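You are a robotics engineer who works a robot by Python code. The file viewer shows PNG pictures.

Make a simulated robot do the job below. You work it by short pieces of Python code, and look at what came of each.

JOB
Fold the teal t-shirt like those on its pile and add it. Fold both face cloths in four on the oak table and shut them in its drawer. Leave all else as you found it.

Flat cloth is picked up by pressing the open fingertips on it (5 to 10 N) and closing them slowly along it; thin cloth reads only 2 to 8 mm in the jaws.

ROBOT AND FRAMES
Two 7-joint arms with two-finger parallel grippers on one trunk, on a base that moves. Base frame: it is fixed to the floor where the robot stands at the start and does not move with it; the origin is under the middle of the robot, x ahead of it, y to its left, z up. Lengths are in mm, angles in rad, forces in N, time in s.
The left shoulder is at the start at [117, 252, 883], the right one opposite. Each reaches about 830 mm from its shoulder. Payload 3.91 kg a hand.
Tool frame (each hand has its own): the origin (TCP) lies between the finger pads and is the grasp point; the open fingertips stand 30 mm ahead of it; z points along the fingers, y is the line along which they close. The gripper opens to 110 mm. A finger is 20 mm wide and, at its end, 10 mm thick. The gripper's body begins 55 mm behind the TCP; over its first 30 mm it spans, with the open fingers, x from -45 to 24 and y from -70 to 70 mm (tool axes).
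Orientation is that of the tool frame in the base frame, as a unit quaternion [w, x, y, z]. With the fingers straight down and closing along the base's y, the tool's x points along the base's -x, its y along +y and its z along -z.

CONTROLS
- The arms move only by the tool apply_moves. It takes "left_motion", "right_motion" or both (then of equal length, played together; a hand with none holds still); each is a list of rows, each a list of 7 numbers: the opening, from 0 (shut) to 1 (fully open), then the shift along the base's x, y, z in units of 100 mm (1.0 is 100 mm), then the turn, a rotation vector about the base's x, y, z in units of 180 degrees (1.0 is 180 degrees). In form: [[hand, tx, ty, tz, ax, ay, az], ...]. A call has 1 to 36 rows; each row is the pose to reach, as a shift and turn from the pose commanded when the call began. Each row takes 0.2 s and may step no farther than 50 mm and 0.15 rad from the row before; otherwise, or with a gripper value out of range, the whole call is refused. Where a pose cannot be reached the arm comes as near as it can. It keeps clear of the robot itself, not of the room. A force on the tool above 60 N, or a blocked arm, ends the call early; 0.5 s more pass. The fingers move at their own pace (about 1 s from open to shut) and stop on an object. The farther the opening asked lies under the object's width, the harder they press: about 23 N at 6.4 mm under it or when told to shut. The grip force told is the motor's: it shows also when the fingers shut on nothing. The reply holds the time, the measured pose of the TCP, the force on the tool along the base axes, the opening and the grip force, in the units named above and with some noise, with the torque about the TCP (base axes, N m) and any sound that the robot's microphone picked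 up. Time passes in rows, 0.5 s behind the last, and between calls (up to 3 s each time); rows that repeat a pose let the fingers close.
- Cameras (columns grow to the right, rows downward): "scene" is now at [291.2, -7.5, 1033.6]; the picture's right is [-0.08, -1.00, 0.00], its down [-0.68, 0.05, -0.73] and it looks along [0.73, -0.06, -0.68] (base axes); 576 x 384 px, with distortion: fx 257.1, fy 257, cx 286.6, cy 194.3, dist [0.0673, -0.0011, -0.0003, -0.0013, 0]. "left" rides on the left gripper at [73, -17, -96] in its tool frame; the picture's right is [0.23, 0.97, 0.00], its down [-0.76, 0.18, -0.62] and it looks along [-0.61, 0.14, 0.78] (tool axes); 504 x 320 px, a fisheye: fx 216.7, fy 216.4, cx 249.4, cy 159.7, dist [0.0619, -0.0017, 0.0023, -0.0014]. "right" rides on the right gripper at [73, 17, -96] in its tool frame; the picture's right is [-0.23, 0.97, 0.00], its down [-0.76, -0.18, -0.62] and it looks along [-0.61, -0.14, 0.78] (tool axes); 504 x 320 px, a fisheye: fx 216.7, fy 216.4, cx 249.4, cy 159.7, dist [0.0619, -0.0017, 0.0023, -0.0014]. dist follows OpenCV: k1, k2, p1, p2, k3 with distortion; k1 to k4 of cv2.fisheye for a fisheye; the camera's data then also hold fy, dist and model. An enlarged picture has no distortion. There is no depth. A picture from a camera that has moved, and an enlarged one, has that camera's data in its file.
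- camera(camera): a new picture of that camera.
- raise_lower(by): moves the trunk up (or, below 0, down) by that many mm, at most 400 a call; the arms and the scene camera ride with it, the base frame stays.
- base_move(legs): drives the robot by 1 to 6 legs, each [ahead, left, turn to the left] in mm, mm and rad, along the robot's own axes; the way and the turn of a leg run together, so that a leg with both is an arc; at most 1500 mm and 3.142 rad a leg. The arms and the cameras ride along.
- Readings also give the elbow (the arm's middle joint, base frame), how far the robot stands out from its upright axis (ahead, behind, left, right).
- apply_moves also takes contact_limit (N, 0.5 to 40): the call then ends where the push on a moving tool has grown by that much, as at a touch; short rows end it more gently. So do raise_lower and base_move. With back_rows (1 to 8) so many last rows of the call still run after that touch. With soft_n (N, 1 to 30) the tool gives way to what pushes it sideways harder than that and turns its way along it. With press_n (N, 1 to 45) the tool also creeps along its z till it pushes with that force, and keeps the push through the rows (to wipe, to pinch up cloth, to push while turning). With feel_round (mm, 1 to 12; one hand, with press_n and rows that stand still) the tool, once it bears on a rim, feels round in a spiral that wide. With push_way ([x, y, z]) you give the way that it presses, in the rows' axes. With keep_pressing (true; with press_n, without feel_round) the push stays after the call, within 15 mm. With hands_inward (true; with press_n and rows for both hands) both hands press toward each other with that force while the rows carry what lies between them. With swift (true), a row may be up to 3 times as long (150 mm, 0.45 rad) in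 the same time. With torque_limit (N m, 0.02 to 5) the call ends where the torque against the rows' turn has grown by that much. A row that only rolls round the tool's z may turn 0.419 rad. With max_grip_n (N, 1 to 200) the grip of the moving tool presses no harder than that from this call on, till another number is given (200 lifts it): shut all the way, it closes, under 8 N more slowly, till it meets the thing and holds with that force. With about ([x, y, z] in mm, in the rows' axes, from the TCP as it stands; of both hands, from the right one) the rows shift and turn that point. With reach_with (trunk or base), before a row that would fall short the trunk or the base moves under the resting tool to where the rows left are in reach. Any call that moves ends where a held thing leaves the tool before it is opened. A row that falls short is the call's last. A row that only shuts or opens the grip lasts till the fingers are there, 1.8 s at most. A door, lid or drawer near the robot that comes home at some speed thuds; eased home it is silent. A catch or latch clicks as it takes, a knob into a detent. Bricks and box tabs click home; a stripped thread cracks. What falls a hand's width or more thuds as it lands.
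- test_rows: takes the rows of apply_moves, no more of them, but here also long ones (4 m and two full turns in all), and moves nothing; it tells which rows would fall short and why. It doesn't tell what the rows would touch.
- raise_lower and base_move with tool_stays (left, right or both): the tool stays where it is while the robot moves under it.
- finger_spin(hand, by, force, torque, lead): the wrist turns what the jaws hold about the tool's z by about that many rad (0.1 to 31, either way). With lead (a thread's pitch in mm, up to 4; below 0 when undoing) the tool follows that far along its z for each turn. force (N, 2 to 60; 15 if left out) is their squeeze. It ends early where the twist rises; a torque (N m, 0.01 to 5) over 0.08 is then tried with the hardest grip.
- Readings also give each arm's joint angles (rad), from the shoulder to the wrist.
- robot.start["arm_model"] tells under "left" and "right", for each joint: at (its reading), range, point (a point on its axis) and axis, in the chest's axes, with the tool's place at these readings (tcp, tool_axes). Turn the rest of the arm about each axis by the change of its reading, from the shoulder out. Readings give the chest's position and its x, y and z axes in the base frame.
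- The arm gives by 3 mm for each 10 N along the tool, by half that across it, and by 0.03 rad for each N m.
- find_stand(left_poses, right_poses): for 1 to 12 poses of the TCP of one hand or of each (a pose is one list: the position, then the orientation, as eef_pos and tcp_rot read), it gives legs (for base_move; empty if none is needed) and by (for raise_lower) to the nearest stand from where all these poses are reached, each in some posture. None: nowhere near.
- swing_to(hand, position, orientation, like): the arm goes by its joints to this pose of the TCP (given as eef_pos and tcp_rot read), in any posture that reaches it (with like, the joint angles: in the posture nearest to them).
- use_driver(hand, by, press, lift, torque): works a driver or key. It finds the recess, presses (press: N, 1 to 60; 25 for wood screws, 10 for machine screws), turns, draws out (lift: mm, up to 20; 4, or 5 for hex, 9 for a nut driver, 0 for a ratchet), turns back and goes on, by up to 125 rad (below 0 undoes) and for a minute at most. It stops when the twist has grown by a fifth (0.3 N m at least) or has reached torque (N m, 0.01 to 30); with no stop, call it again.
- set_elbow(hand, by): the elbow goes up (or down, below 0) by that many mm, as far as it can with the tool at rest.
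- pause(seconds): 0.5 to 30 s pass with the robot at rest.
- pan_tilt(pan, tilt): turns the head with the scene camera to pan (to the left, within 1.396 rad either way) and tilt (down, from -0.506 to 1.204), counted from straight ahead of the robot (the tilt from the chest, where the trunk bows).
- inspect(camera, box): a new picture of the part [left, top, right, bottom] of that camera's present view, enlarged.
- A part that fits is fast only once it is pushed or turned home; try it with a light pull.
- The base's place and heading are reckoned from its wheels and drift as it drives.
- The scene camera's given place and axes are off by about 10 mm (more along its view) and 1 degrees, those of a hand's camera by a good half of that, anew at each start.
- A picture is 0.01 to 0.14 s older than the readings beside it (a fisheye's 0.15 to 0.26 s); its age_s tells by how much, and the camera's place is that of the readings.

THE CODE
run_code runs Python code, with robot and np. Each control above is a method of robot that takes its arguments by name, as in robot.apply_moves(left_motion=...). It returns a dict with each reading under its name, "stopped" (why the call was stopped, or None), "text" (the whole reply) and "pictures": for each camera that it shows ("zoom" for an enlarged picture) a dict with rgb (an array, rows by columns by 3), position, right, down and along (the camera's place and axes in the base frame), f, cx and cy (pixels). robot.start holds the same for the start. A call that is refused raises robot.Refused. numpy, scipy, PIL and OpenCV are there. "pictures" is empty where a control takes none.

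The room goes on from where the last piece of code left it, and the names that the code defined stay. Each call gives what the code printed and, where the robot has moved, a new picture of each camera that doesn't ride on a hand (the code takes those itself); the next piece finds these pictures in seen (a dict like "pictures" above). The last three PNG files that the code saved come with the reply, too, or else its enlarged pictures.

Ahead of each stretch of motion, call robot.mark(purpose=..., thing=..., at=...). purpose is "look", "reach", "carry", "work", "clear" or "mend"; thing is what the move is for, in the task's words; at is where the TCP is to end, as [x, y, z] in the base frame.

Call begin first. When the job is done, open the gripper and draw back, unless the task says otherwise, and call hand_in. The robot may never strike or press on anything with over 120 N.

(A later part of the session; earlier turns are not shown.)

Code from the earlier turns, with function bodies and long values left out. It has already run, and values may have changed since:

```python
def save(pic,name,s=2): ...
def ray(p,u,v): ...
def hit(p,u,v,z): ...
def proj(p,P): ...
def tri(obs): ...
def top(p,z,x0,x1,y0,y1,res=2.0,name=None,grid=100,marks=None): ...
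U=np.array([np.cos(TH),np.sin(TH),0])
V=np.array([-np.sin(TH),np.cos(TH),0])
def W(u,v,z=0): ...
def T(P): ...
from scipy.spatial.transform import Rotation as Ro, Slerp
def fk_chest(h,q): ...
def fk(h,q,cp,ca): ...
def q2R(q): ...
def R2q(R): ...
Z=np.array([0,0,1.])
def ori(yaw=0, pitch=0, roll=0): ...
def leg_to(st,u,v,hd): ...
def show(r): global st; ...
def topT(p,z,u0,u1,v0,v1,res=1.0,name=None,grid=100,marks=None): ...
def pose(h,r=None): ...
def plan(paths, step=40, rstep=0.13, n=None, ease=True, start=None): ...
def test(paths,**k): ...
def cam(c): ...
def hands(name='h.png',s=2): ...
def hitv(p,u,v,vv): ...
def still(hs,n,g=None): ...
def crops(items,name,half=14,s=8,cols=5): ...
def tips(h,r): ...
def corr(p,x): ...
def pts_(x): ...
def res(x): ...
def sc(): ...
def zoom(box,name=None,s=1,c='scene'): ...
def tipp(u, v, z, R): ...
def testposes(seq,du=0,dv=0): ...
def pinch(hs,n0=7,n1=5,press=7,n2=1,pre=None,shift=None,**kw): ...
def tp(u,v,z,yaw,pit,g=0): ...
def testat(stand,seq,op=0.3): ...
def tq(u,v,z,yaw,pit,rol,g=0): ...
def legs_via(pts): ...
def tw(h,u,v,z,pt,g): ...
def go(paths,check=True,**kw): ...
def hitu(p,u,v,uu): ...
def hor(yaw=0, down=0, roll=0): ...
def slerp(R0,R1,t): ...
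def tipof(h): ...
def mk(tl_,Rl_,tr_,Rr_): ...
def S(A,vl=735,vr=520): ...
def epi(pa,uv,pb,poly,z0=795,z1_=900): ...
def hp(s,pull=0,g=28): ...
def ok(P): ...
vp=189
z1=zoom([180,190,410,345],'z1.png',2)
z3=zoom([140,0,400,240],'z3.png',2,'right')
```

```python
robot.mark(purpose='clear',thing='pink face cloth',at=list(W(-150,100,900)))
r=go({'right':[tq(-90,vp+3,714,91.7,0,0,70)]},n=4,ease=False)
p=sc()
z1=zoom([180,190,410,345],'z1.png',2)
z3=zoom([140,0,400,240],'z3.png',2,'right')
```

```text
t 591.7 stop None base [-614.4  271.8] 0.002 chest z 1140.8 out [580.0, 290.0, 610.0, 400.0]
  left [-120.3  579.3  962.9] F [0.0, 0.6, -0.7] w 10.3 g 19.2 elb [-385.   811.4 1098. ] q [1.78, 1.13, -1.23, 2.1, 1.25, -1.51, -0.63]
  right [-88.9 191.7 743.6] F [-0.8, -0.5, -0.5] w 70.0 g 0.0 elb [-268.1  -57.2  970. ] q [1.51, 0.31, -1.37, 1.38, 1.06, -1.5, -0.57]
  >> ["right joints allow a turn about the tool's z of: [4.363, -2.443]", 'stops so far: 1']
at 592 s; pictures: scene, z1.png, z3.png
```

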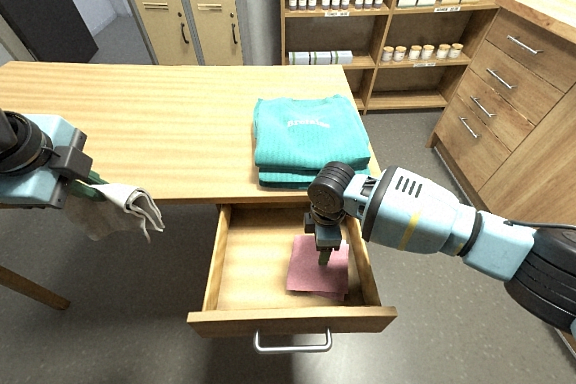

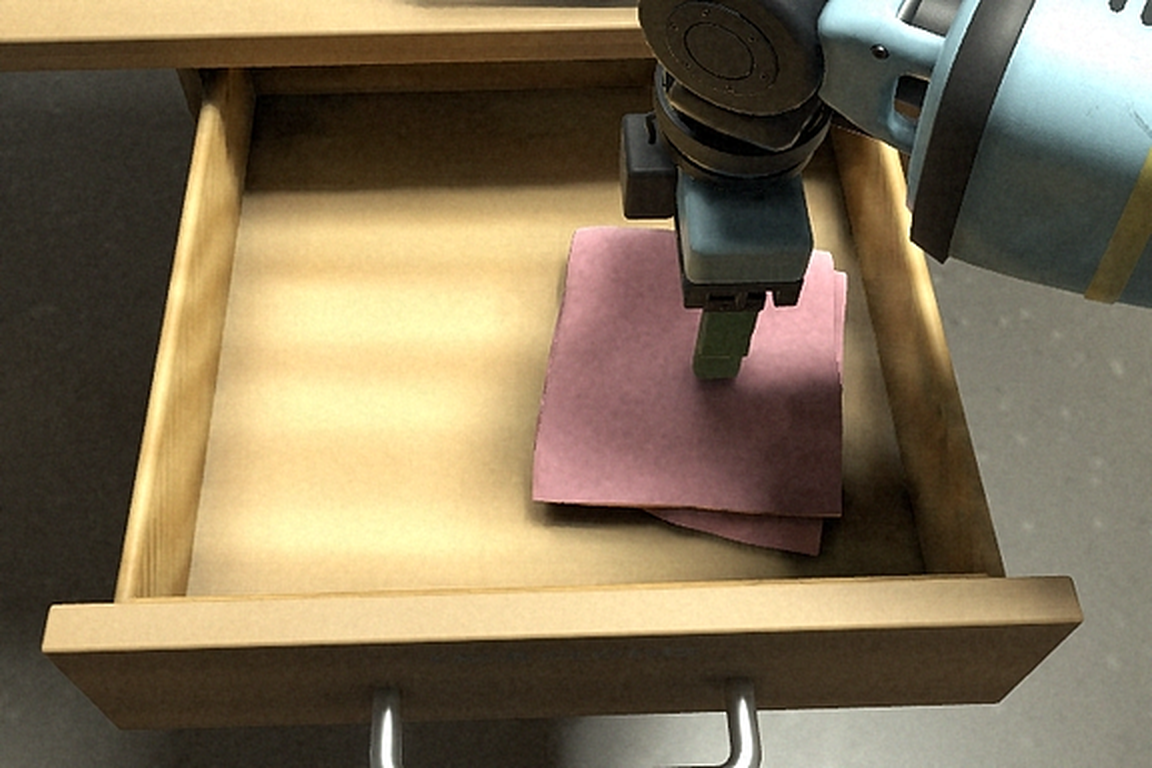

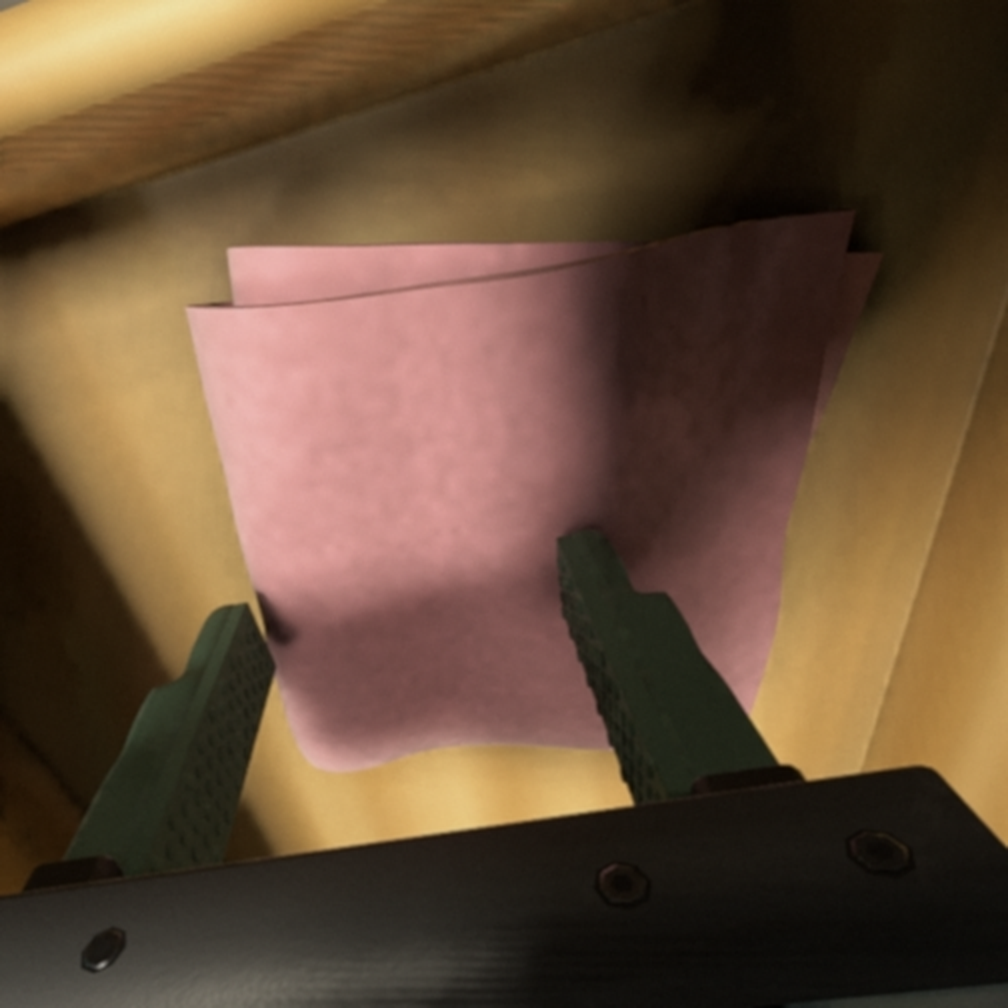

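```python
vw=346
robot.mark(purpose='carry',thing='white face cloth',at=list(W(-92,vw,730)))
P={'right':[tq(-95,vp,790,91,2,0,70),tq(-125,110,850,90,15,0,55),tq(-150,-10,870,90,30,0,40)],
   'left':[tq(-130,530,925,270,15,0,0),tq(-175,420,905,271,8,0,0),tq(-196,vw,852,271.7,4,0,0)]}
r=go(P,step=28)
p=sc()
z1=zoom([180,190,410,345],'z1.png',2)
z2=zoom([110,0,370,240],'z2.png',2,'left')
```

```text
t 595.6 stop None base [-614.4  271.8] 0.002 chest z 1139.6 out [490.0, 290.0, 440.0, 620.0]
  left [-198.4  345.7  881.5] F [-0.3, 0.5, -0.7] w 10.3 g 18.8 elb [-255.   648.9 1035.9] q [1.72, 0.48, -1.41, 2.04, 1.24, -1.71, -0.03]
  right [-165.5   -9.6  896.5] F [-0.7, 0.2, -0.8] w 39.4 g 0.0 elb [-414.5 -277.  1053.9] q [1.46, 1.17, -1.18, 2.37, 0.82, -1.41, -0.39]
  >> ["left joints allow a turn about the tool's z of: [2.967, -3.142]", "right joints allow a turn about the tool's z of: [4.189, -2.793]", 'stops so far: 1']
at 598 s; pictures: scene, z1.png, z2.png
```

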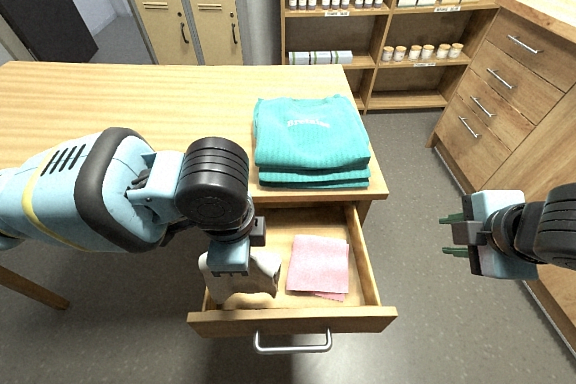

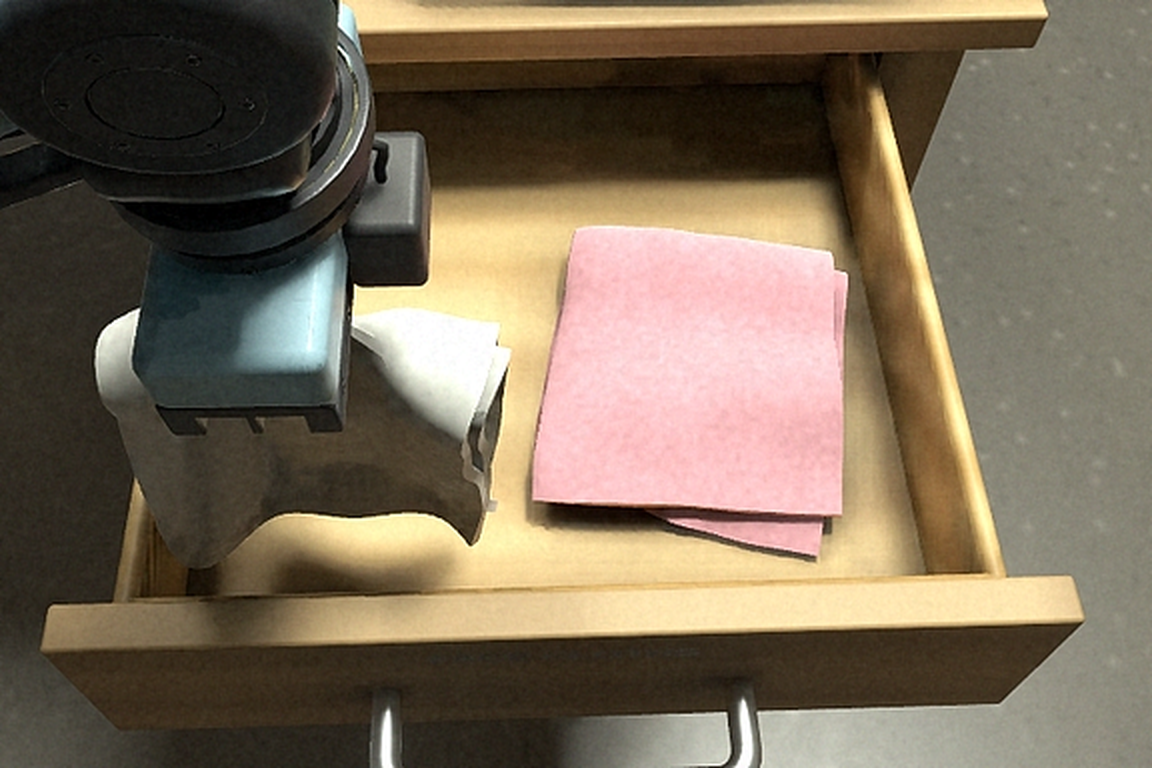

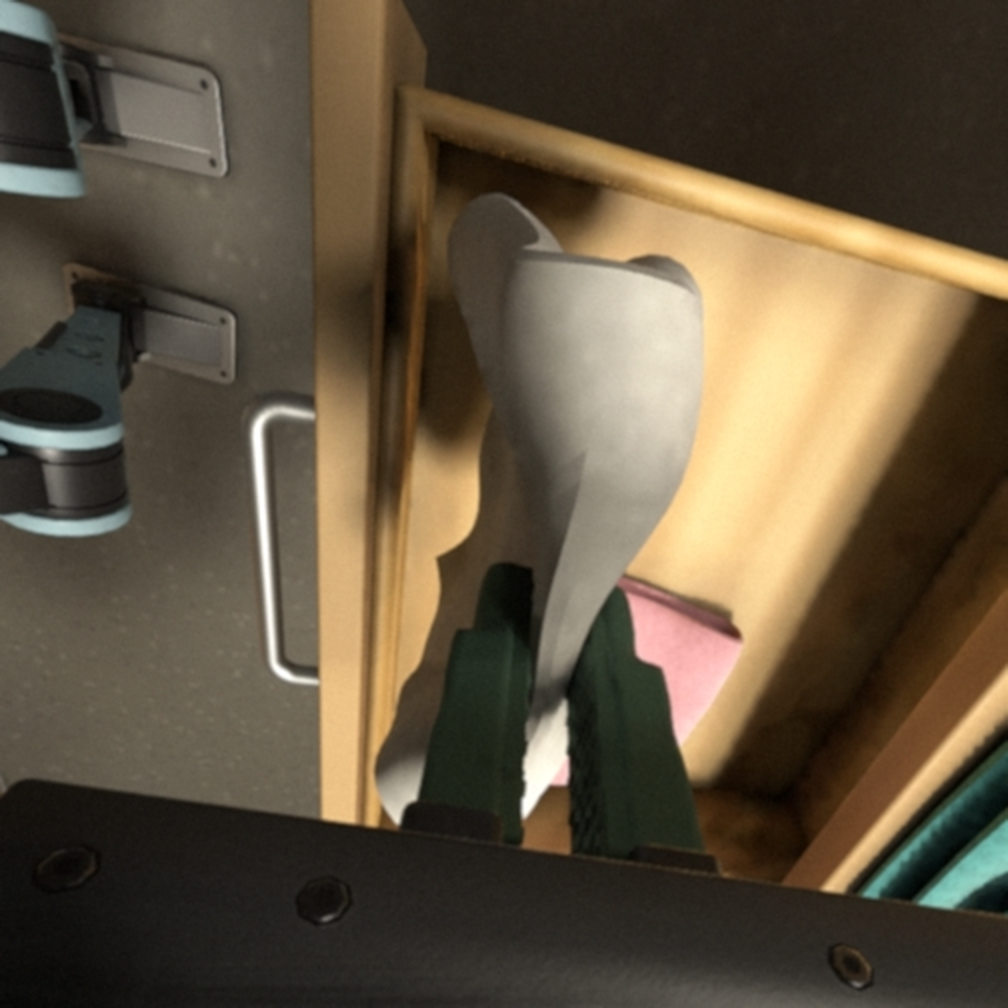

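```python
r=go({'left':[tq(-206,vw,806,271.7,4,0,0),tq(-197,vw,777,271.7,2,0,0),tq(-164,vw+1,756,271.7,0,0,0),tq(-124,vw+2,726,271.7,0,0,0),tq(-92,vw+3,703,271.7,0,0,0)]},step=18)
p=sc()
z1=zoom([180,190,410,345],'z1.png',2)
z2=zoom([110,0,370,240],'z2.png',2,'left')
```

```text
t 604.9 stop None base [-614.4  271.8] 0.002 chest z 1139.6 out [580.0, 290.0, 400.0, 620.0]
  left [-92.1 349.3 733. ] F [0.0, 0.2, -0.5] w 10.3 g 18.6 elb [-259.1  601.2  985. ] q [1.58, 0.33, -1.5, 1.38, 1.15, -1.41, -0.47]
  right [-165.3   -9.4  896.5] F [-0.5, 0.2, -0.7] w 39.4 g 0.1 elb [-413.6 -276.6 1052.9] q [1.46, 1.17, -1.18, 2.36, 0.82, -1.41, -0.39]
  >> ["left joints allow a turn about the tool's z of: [2.618, -4.189]", 'stops so far: 1']
at 605 s; pictures: scene, z1.png, z2.png
```

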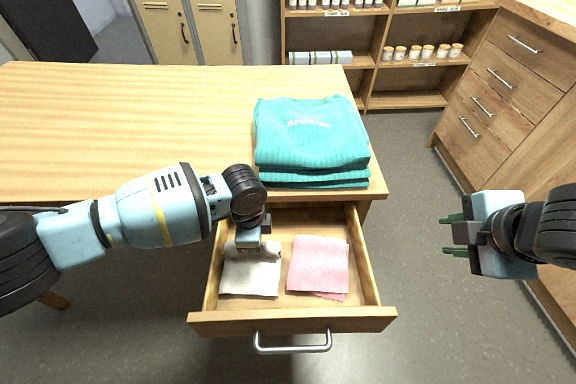

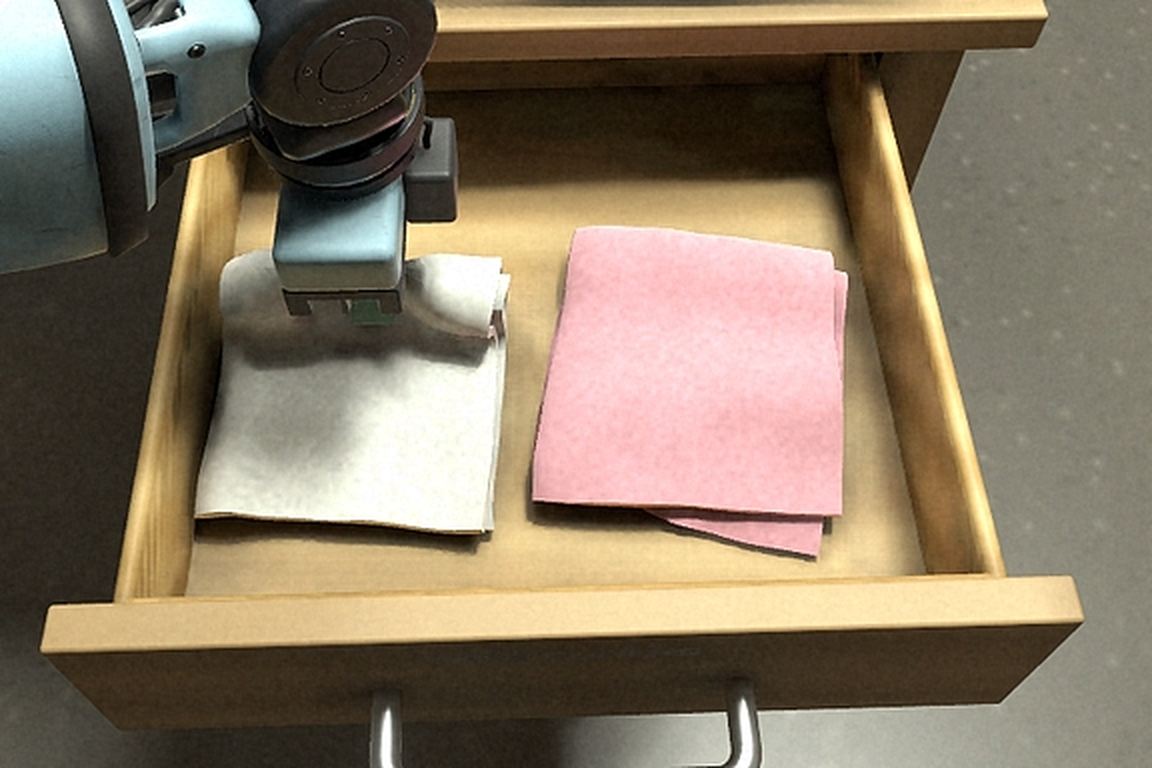

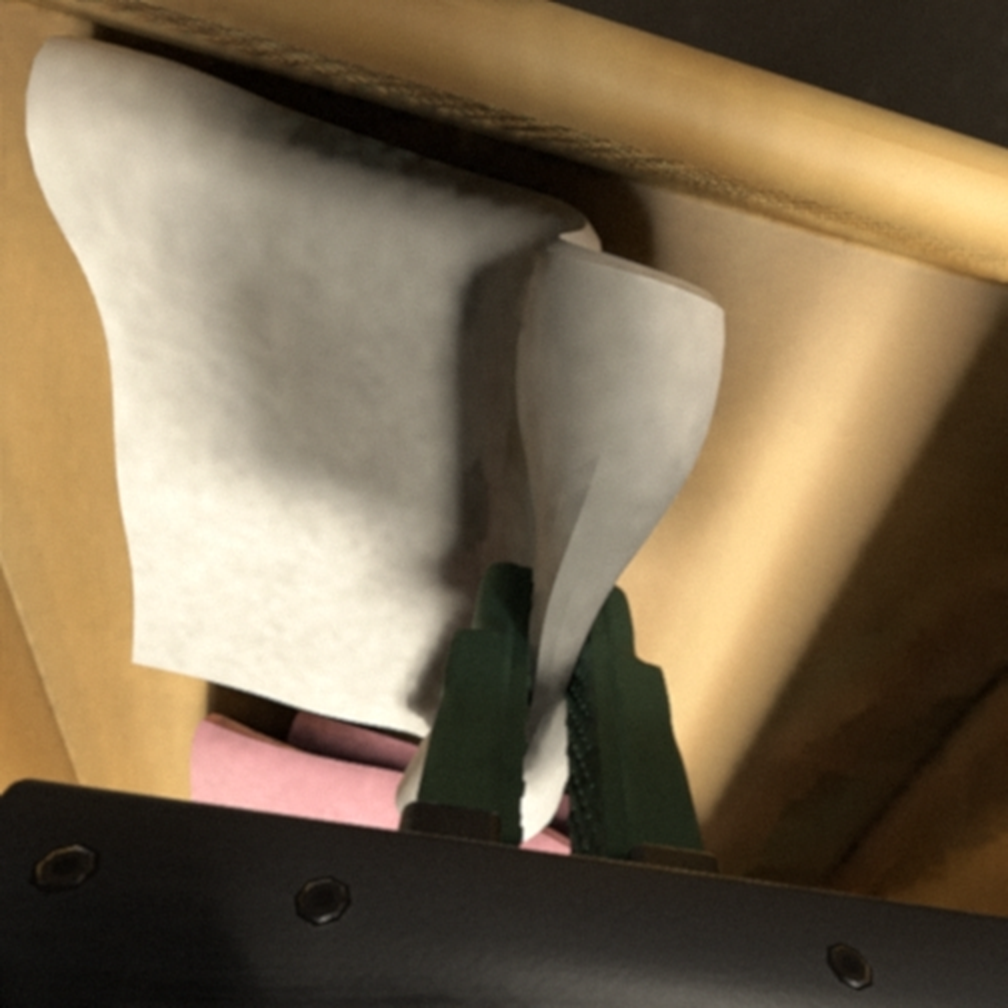

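```python
robot.mark(purpose='clear',thing='white face cloth',at=list(W(-150,560,900)))
r=go({'left':[tq(-90,vw+3,714,271.7,0,0,70)]},n=4,ease=False)
p=sc()
z1=zoom([180,190,410,365],'z1.png',2)
z2=zoom([110,0,370,240],'z2.png',2,'left')
def hq(b,s,pit,g,push=0,yaw=91.7):
    R=ori(0,0,0);R=Ro.from_rotvec(Z*np.radians(yaw-90)).as_matrix()@ori(90,pit);d=np.array([R[:,2]@U,R[:,2]@V,R[2,2]])
    return (tipp(*(np.array(b)+s*d+push*np.array([1,0.03,0])),R),R,g)
for pit in (35,45,55):
    b=(-299,245,706.5)
    print(pit,ok({'right':[tq(-260,40,840,90,30,0,34),hq(b,-45,pit,30),hq(b,14,pit,30),hq(b,14,58,30,270)]}))
```

```text
t 606.3 stop None base [-614.4  271.8] 0.002 chest z 1139.6 out [580.0, 290.0, 400.0, 620.0]
  left [-89.8 349.  744.5] F [-0.5, -0.1, -0.1] w 70.2 g 0.0 elb [-257.5  601.7  990. ] q [1.59, 0.33, -1.49, 1.4, 1.16, -1.43, -0.46]
  right [-165.4   -9.6  896.5] F [-0.6, 0.3, -0.6] w 39.4 g 0.1 elb [-413.7 -276.6 1053.8] q [1.46, 1.17, -1.18, 2.36, 0.82, -1.41, -0.39]
  >> ["left joints allow a turn about the tool's z of: [2.618, -4.189]", 'stops so far: 1']
35 (21, 'right hand would fall short: row 2, 3, 4, 5, 6, 7, 8, 9, 10, 11, 12 (row 2: joint 4 at its end (1 is at the shoulder); short by 5.0 mm and 0.0 rad; another posture of the')
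45 (22, 'right hand would fall short: row 3, 4, 5, 6, 7, 8, 9, 10, 11, 12, 13 (row 3: joint 4 at its end (1 is at the shoulder); short by 28.0 mm and 0.0 rad; another posture of t')
55 (22, 'right hand would fall short: row 3, 4, 5, 6, 7, 8, 9, 10, 11, 12, 13 (row 3: joint 4 at its end (1 is at the shoulder); short by 28.0 mm and 0.0 rad; another posture of t')
at 606 s; pictures: scene, z1.png, z2.png
```

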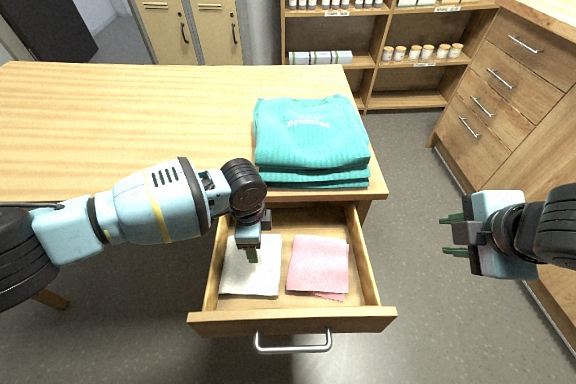

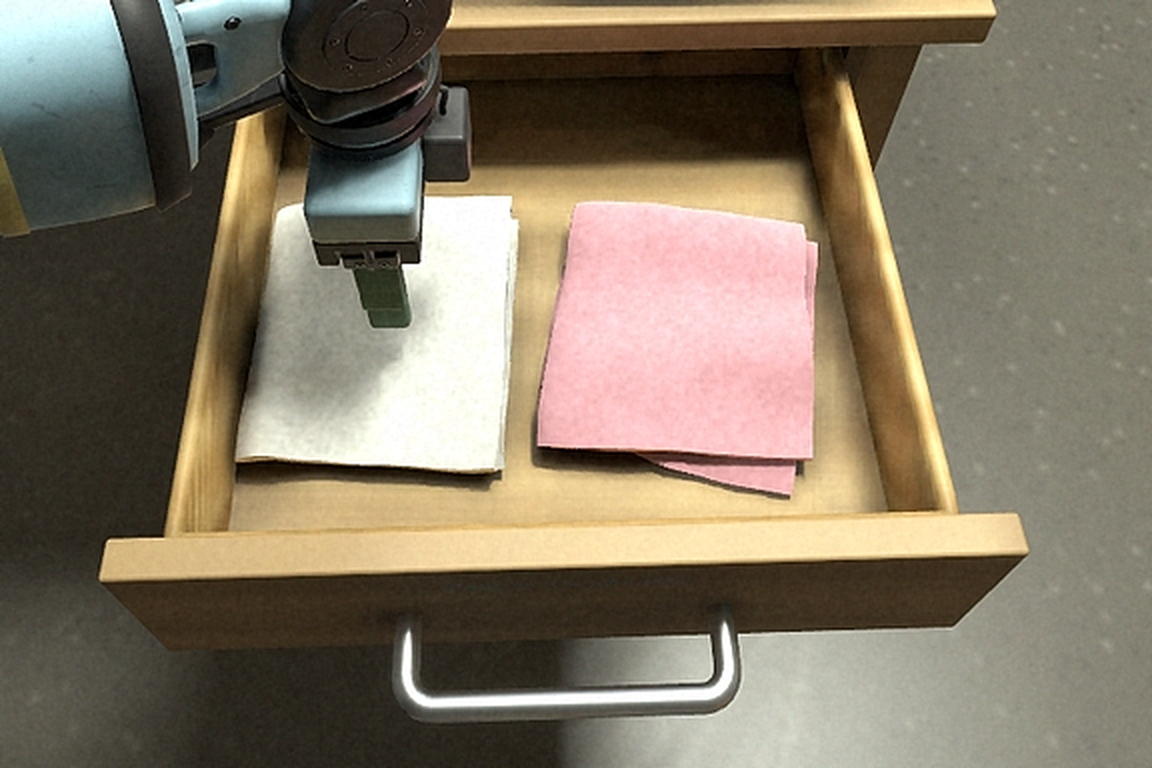

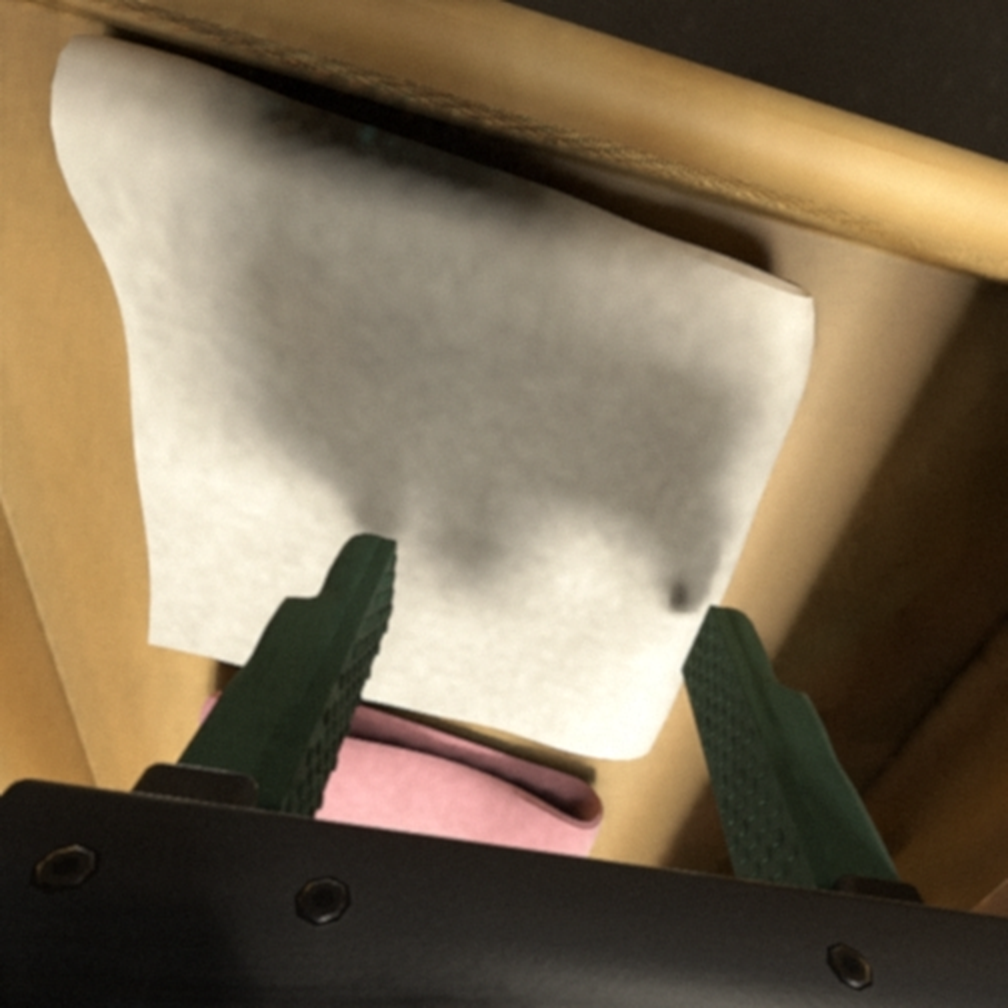

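```python
vq=275
Pa={'left':[tq(-95,349,790,271.7,0,0,50),tq(-200,310,812,271.7,0,0,10),tq(-290,vq,795,271.7,3,0,0),tq(-286,vq,748,271.7,12,0,0)]}
print(ok(Pa))
testposes({'left':Pa['left']+[tq(-200,vq+2,746,271.7,30,0,0),tq(-100,vq+5,745,271.7,45,0,0),tq(-5,vq+8,745,271.7,48,0,0)]})
print('panel',T(hit(z1,101/2,580/2,768)),T(hit(z1,1028/2,552/2,768)),T(hit(z1,560/2,566/2,768)))
```

```text
(11, 'every row is in reach')
every row is in reach
panel [-265.9  450.4  768. ] [-254.5   72.   768. ] [-260.3  264.3  768. ]
at 606 s; pictures: scene
```

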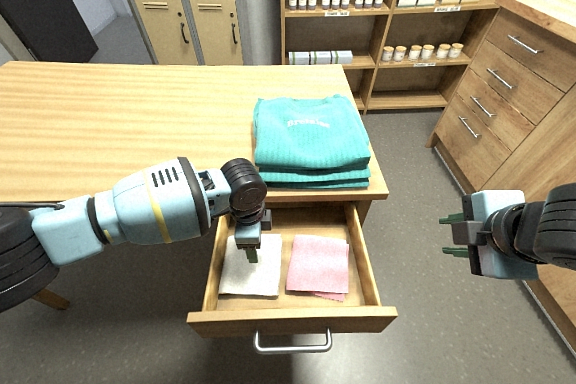

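```python
robot.mark(purpose='reach',thing='drawer',at=list(W(-294,vq,777)))
Pa={'left':[tq(-95,349,785,271.7,0,0,66),tq(-200,310,812,271.7,0,0,25),tq(-293,vq,797,271.7,3,0,0),tq(-289,vq,748,271.7,12,0,0)]}
r=go(Pa,step=30)
p=sc();l=cam('left');save(l,'l.png')
z1=zoom([180,190,410,365],'z1.png',2)
```

```text
t 609.5 stop None base [-614.4  271.8] 0.002 chest z 1140.5 out [490.0, 290.0, 370.0, 620.0]
  left [-295.7  275.   776.9] F [-0.1, 0.4, -0.5] w 0.0 g 15.7 elb [-265.1  574.9  965.8] q [1.53, 0.25, -1.7, 2.11, 0.81, -1.68, 0.33]
  right [-165.3   -9.4  896.6] F [-0.7, 0.3, -0.4] w 39.4 g 0.0 elb [-413.7 -276.6 1053.8] q [1.46, 1.16, -1.18, 2.36, 0.82, -1.41, -0.39]
  >> ["left joints allow a turn about the tool's z of: [3.84, -3.142]", 'stops so far: 1']
at 609 s; pictures: scene, l.png, z1.png
```

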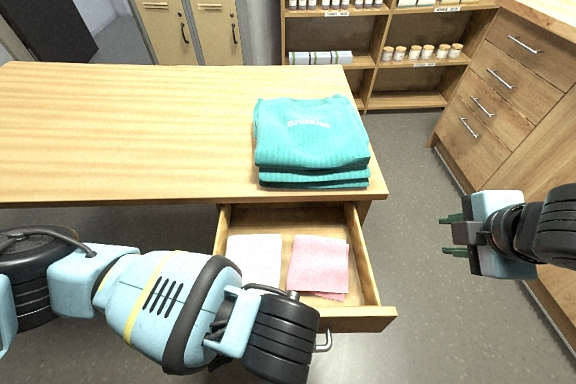

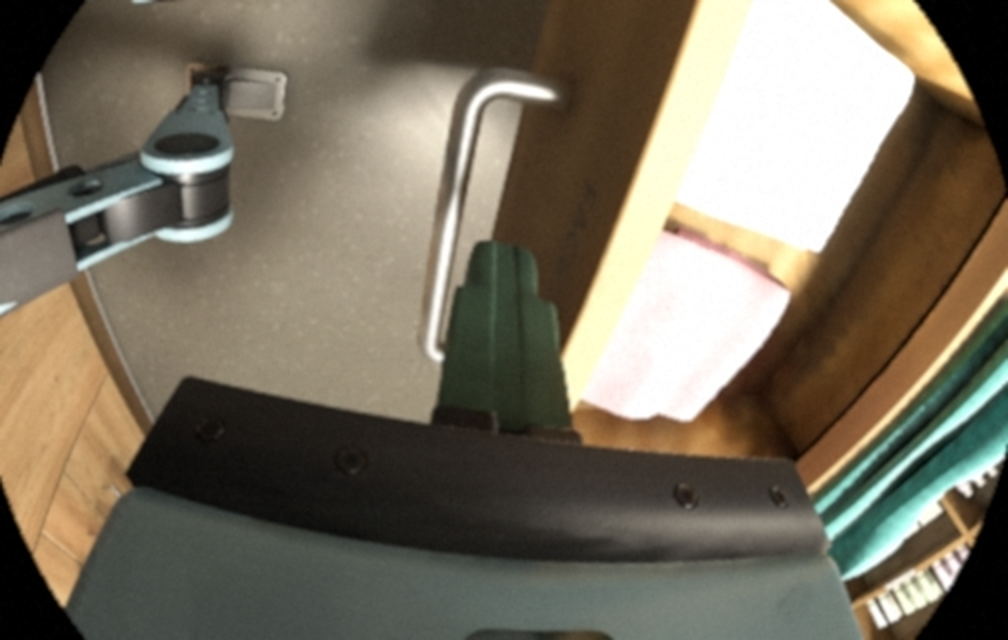

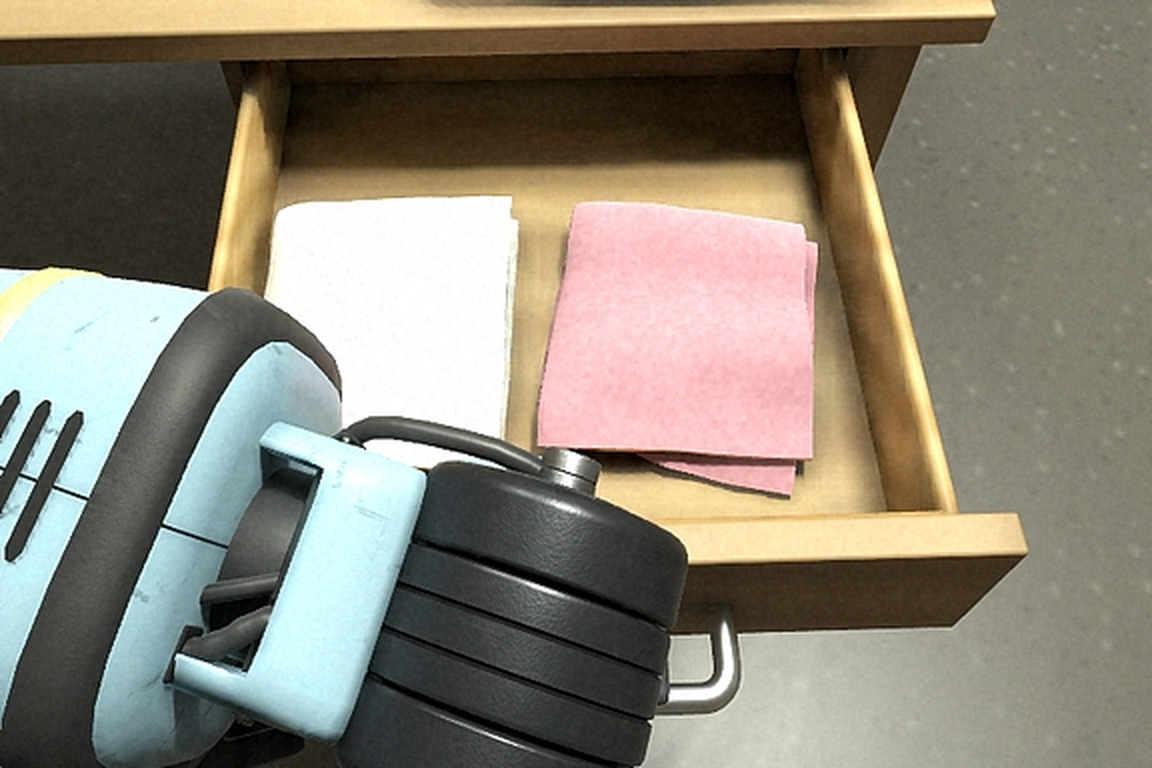

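```python
robot.mark(purpose='work',thing='drawer',at=list(W(-25,vq+8,765)))
r=go({'left':[tq(-262,vq+0.5,747,271.7,20,0,0),tq(-170,vq+3,746,271.7,36,0,0),tq(-38,vq+7,745,271.7,48,0,0)]},step=17,rstep=0.08)
p=sc();l=cam('left');save(l,'l.png')
```

```text
t 613.5 stop None base [-614.4  271.8] 0.002 chest z 1140.0 out [580.0, 290.0, 360.0, 620.0]
  left [-67.1 281.9 761.8] F [-12.6, 6.2, -5.5] w 0.0 g 15.7 elb [-246.6  568.3  998.2] q [1.66, 0.22, -1.84, 1.63, 0.3, -1.33, 0.23]
  right [-166.3   -9.5  896.6] F [-0.5, 0.2, -0.4] w 39.4 g 0.1 elb [-414.6 -276.9 1054.1] q [1.46, 1.17, -1.18, 2.37, 0.82, -1.41, -0.39]
  >> ["left joints allow a turn about the tool's z of: [3.84, -3.84]", 'stops so far: 1']
at 614 s; pictures: scene, l.png
```

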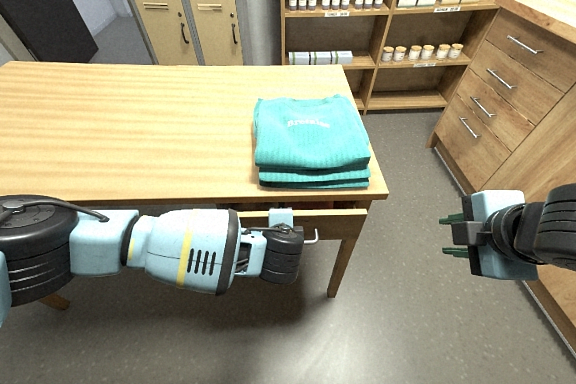

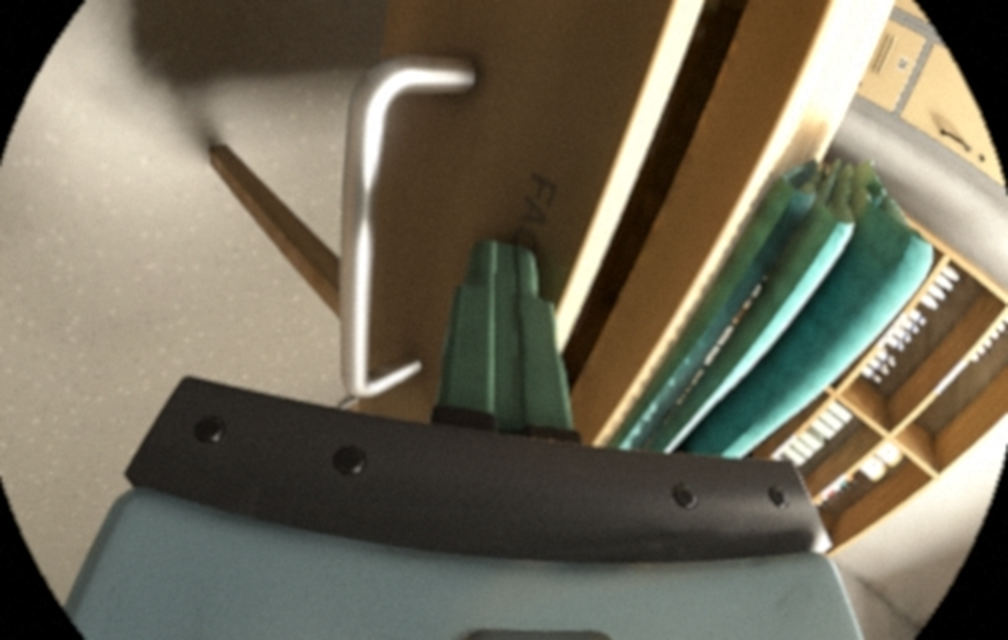

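```python
r=go({'left':[tq(16,vq+8.6,745,271.7,48,0,0)]},n=14,ease=False,contact_limit=10)
print(tipof('left')[0])
p=sc();l=cam('left');save(l,'l.png')
z1=zoom([200,180,400,270],'z1.png',2)
```

```text
t 616.6 stop stopped in row 13 (left hand): the force on the tool changed by as much as was asked; the commanded pose now lies on the row's line, as far along as the tool got base [-614.2  271.8] 0.002 chest z 1140.2 out [620.0, 290.0, 360.0, 620.0]
  left [-23.4 282.9 760.7] F [-3.3, 2.7, 0.5] w 0.0 g 16.2 elb [-243.   557.9 1003. ] q [1.68, 0.19, -1.82, 1.47, 0.35, -1.21, 0.16]
  right [-166.1   -9.7  896.2] F [-0.6, 0.4, -0.6] w 39.4 g 0.0 elb [-414.6 -276.9 1054.1] q [1.46, 1.17, -1.18, 2.37, 0.82, -1.41, -0.39]
  >> ["left joints allow a turn about the tool's z of: [3.665, -3.84]", 'heard: thud', 'stops so far: 1', "stopped in row 13 (left hand): the force on the tool changed by as much as was asked; the commanded pose now lies on the row's line, as far along as the tool got"]
[ -1.6 283.  740.1]
at 617 s; pictures: scene, l.png, z1.png
```

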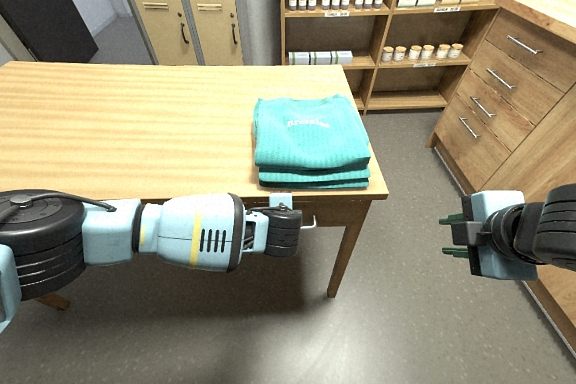

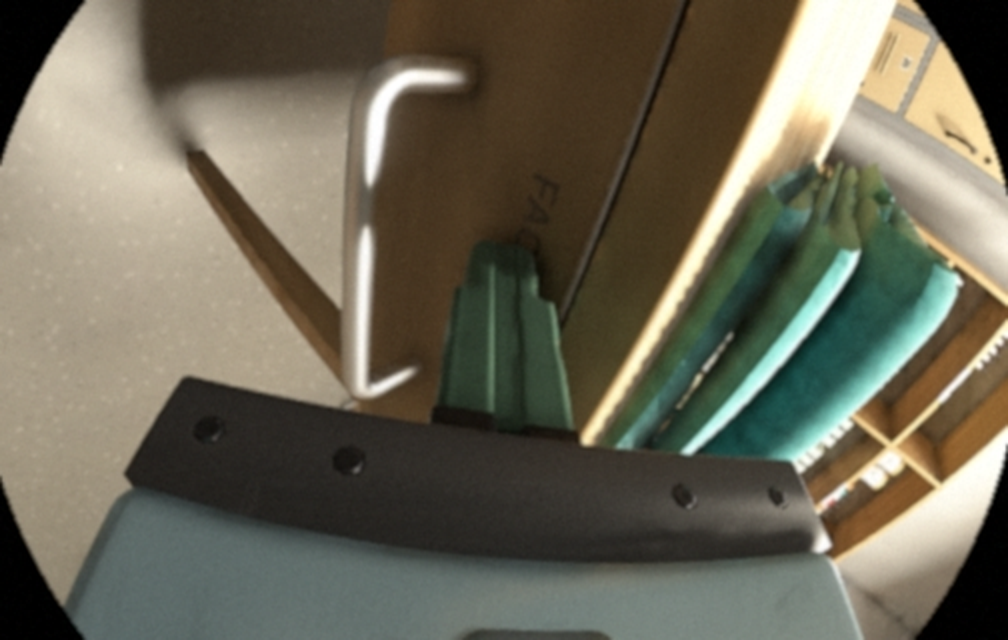

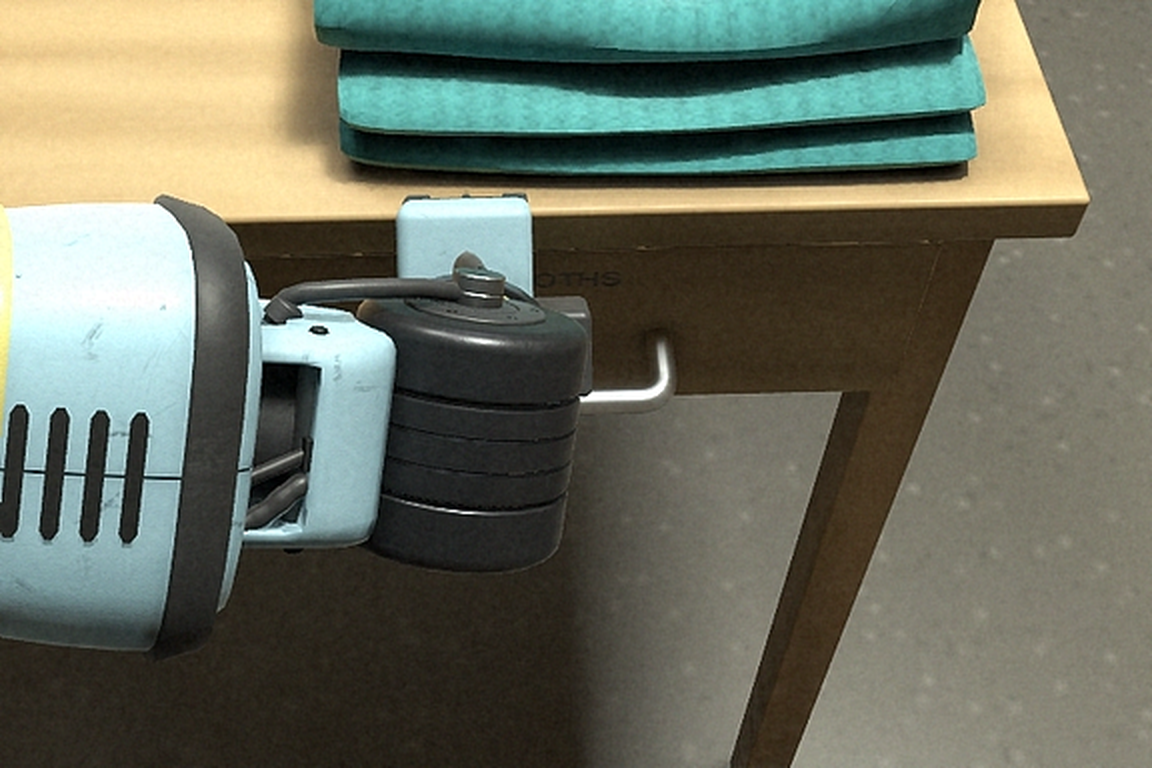

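```python
robot.mark(purpose='clear',thing='drawer',at=list(W(-165,550,896)))
r=go({'left':[tq(-55,290,775,271,46,0,0),tq(-115,410,830,270,38,0,60),tq(-150,550,870,270,30,0,110)],'right':[(None,None,50),(None,None,80),(None,None,110)]},step=35)
p=sc();save(p,'s.png')
z1=zoom([195,80,405,265],'z1.png',2)
topT(p,855,-20,420,0,440,0.5,'t.png',50)
```

```text
t 619.6 stop None base [-614.4  271.8] 0.002 chest z 1140.0 out [520.0, 290.0, 620.0, 620.0]
  left [-164.7  550.6  896.5] F [-0.2, 0.6, 0.0] w 110.0 g 0.1 elb [-401.1  821.6 1114. ] q [1.97, 1.2, -1.75, 2.36, 0.86, -1.24, -0.26]
  right [-166.1   -9.6  895.9] F [-0.5, 0.2, -0.4] w 110.0 g 0.0 elb [-415.7 -277.1 1054.1] q [1.46, 1.17, -1.18, 2.37, 0.82, -1.4, -0.39]
  >> ["left joints allow a turn about the tool's z of: [2.967, -3.316]", "right joints allow a turn about the tool's z of: [4.189, -2.793]", 'stops so far: 1']
at 620 s; pictures: scene, s.png, z1.png, t.png
```

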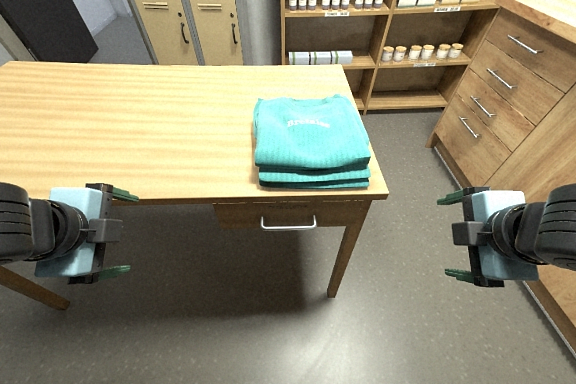

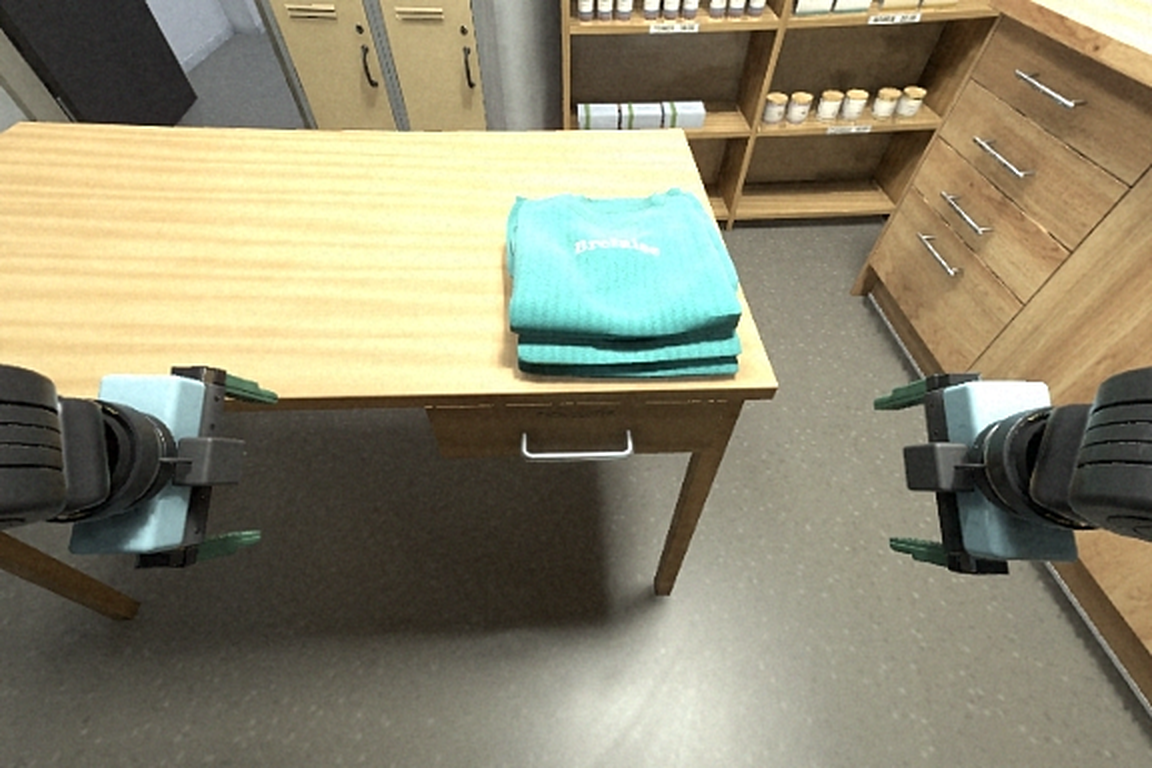

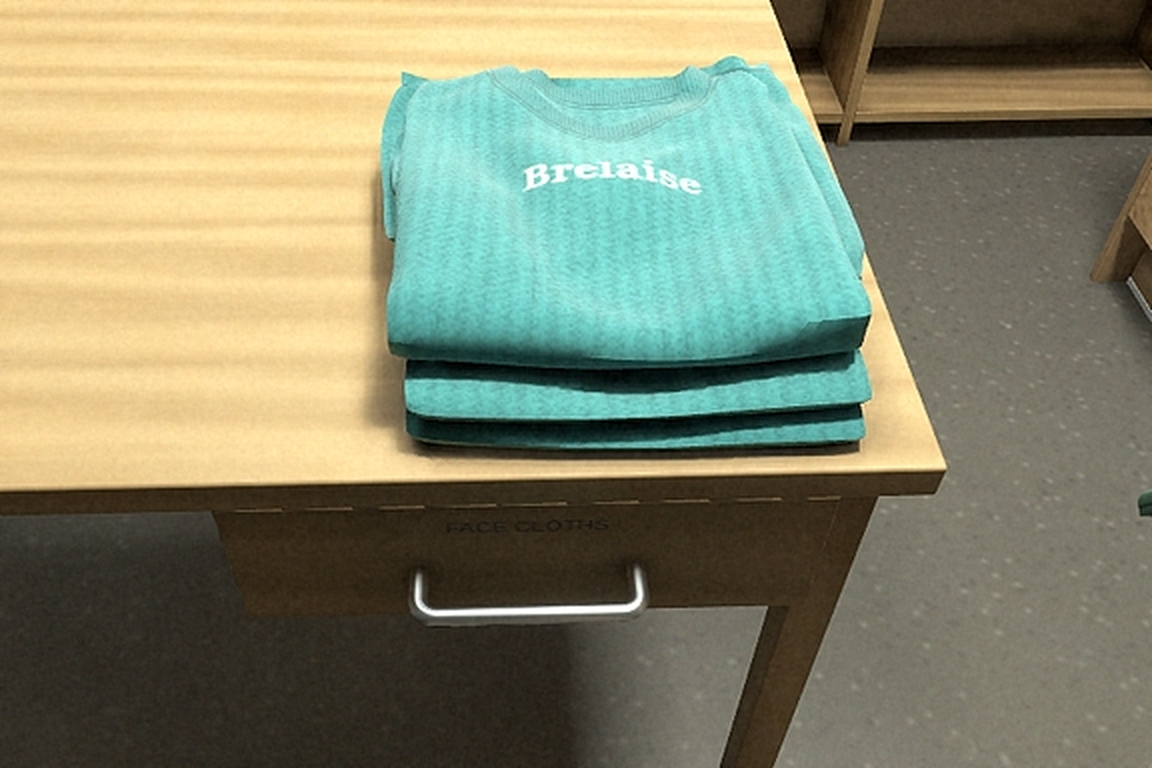

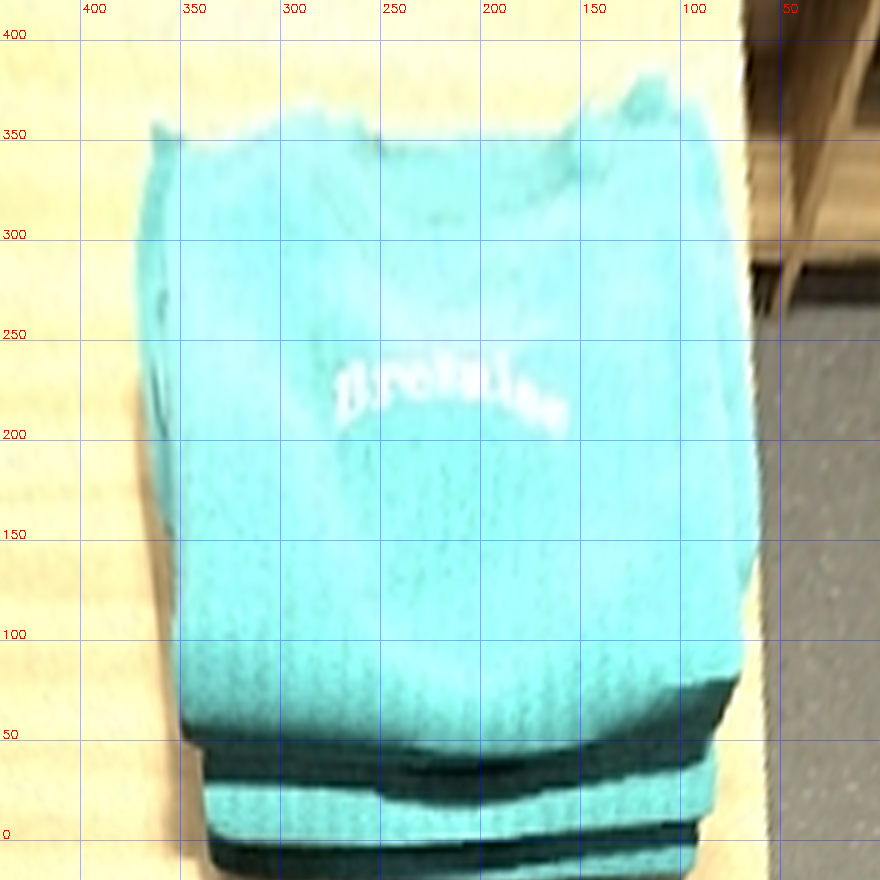

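Request:
hand_in()

```text
Handed in.
```

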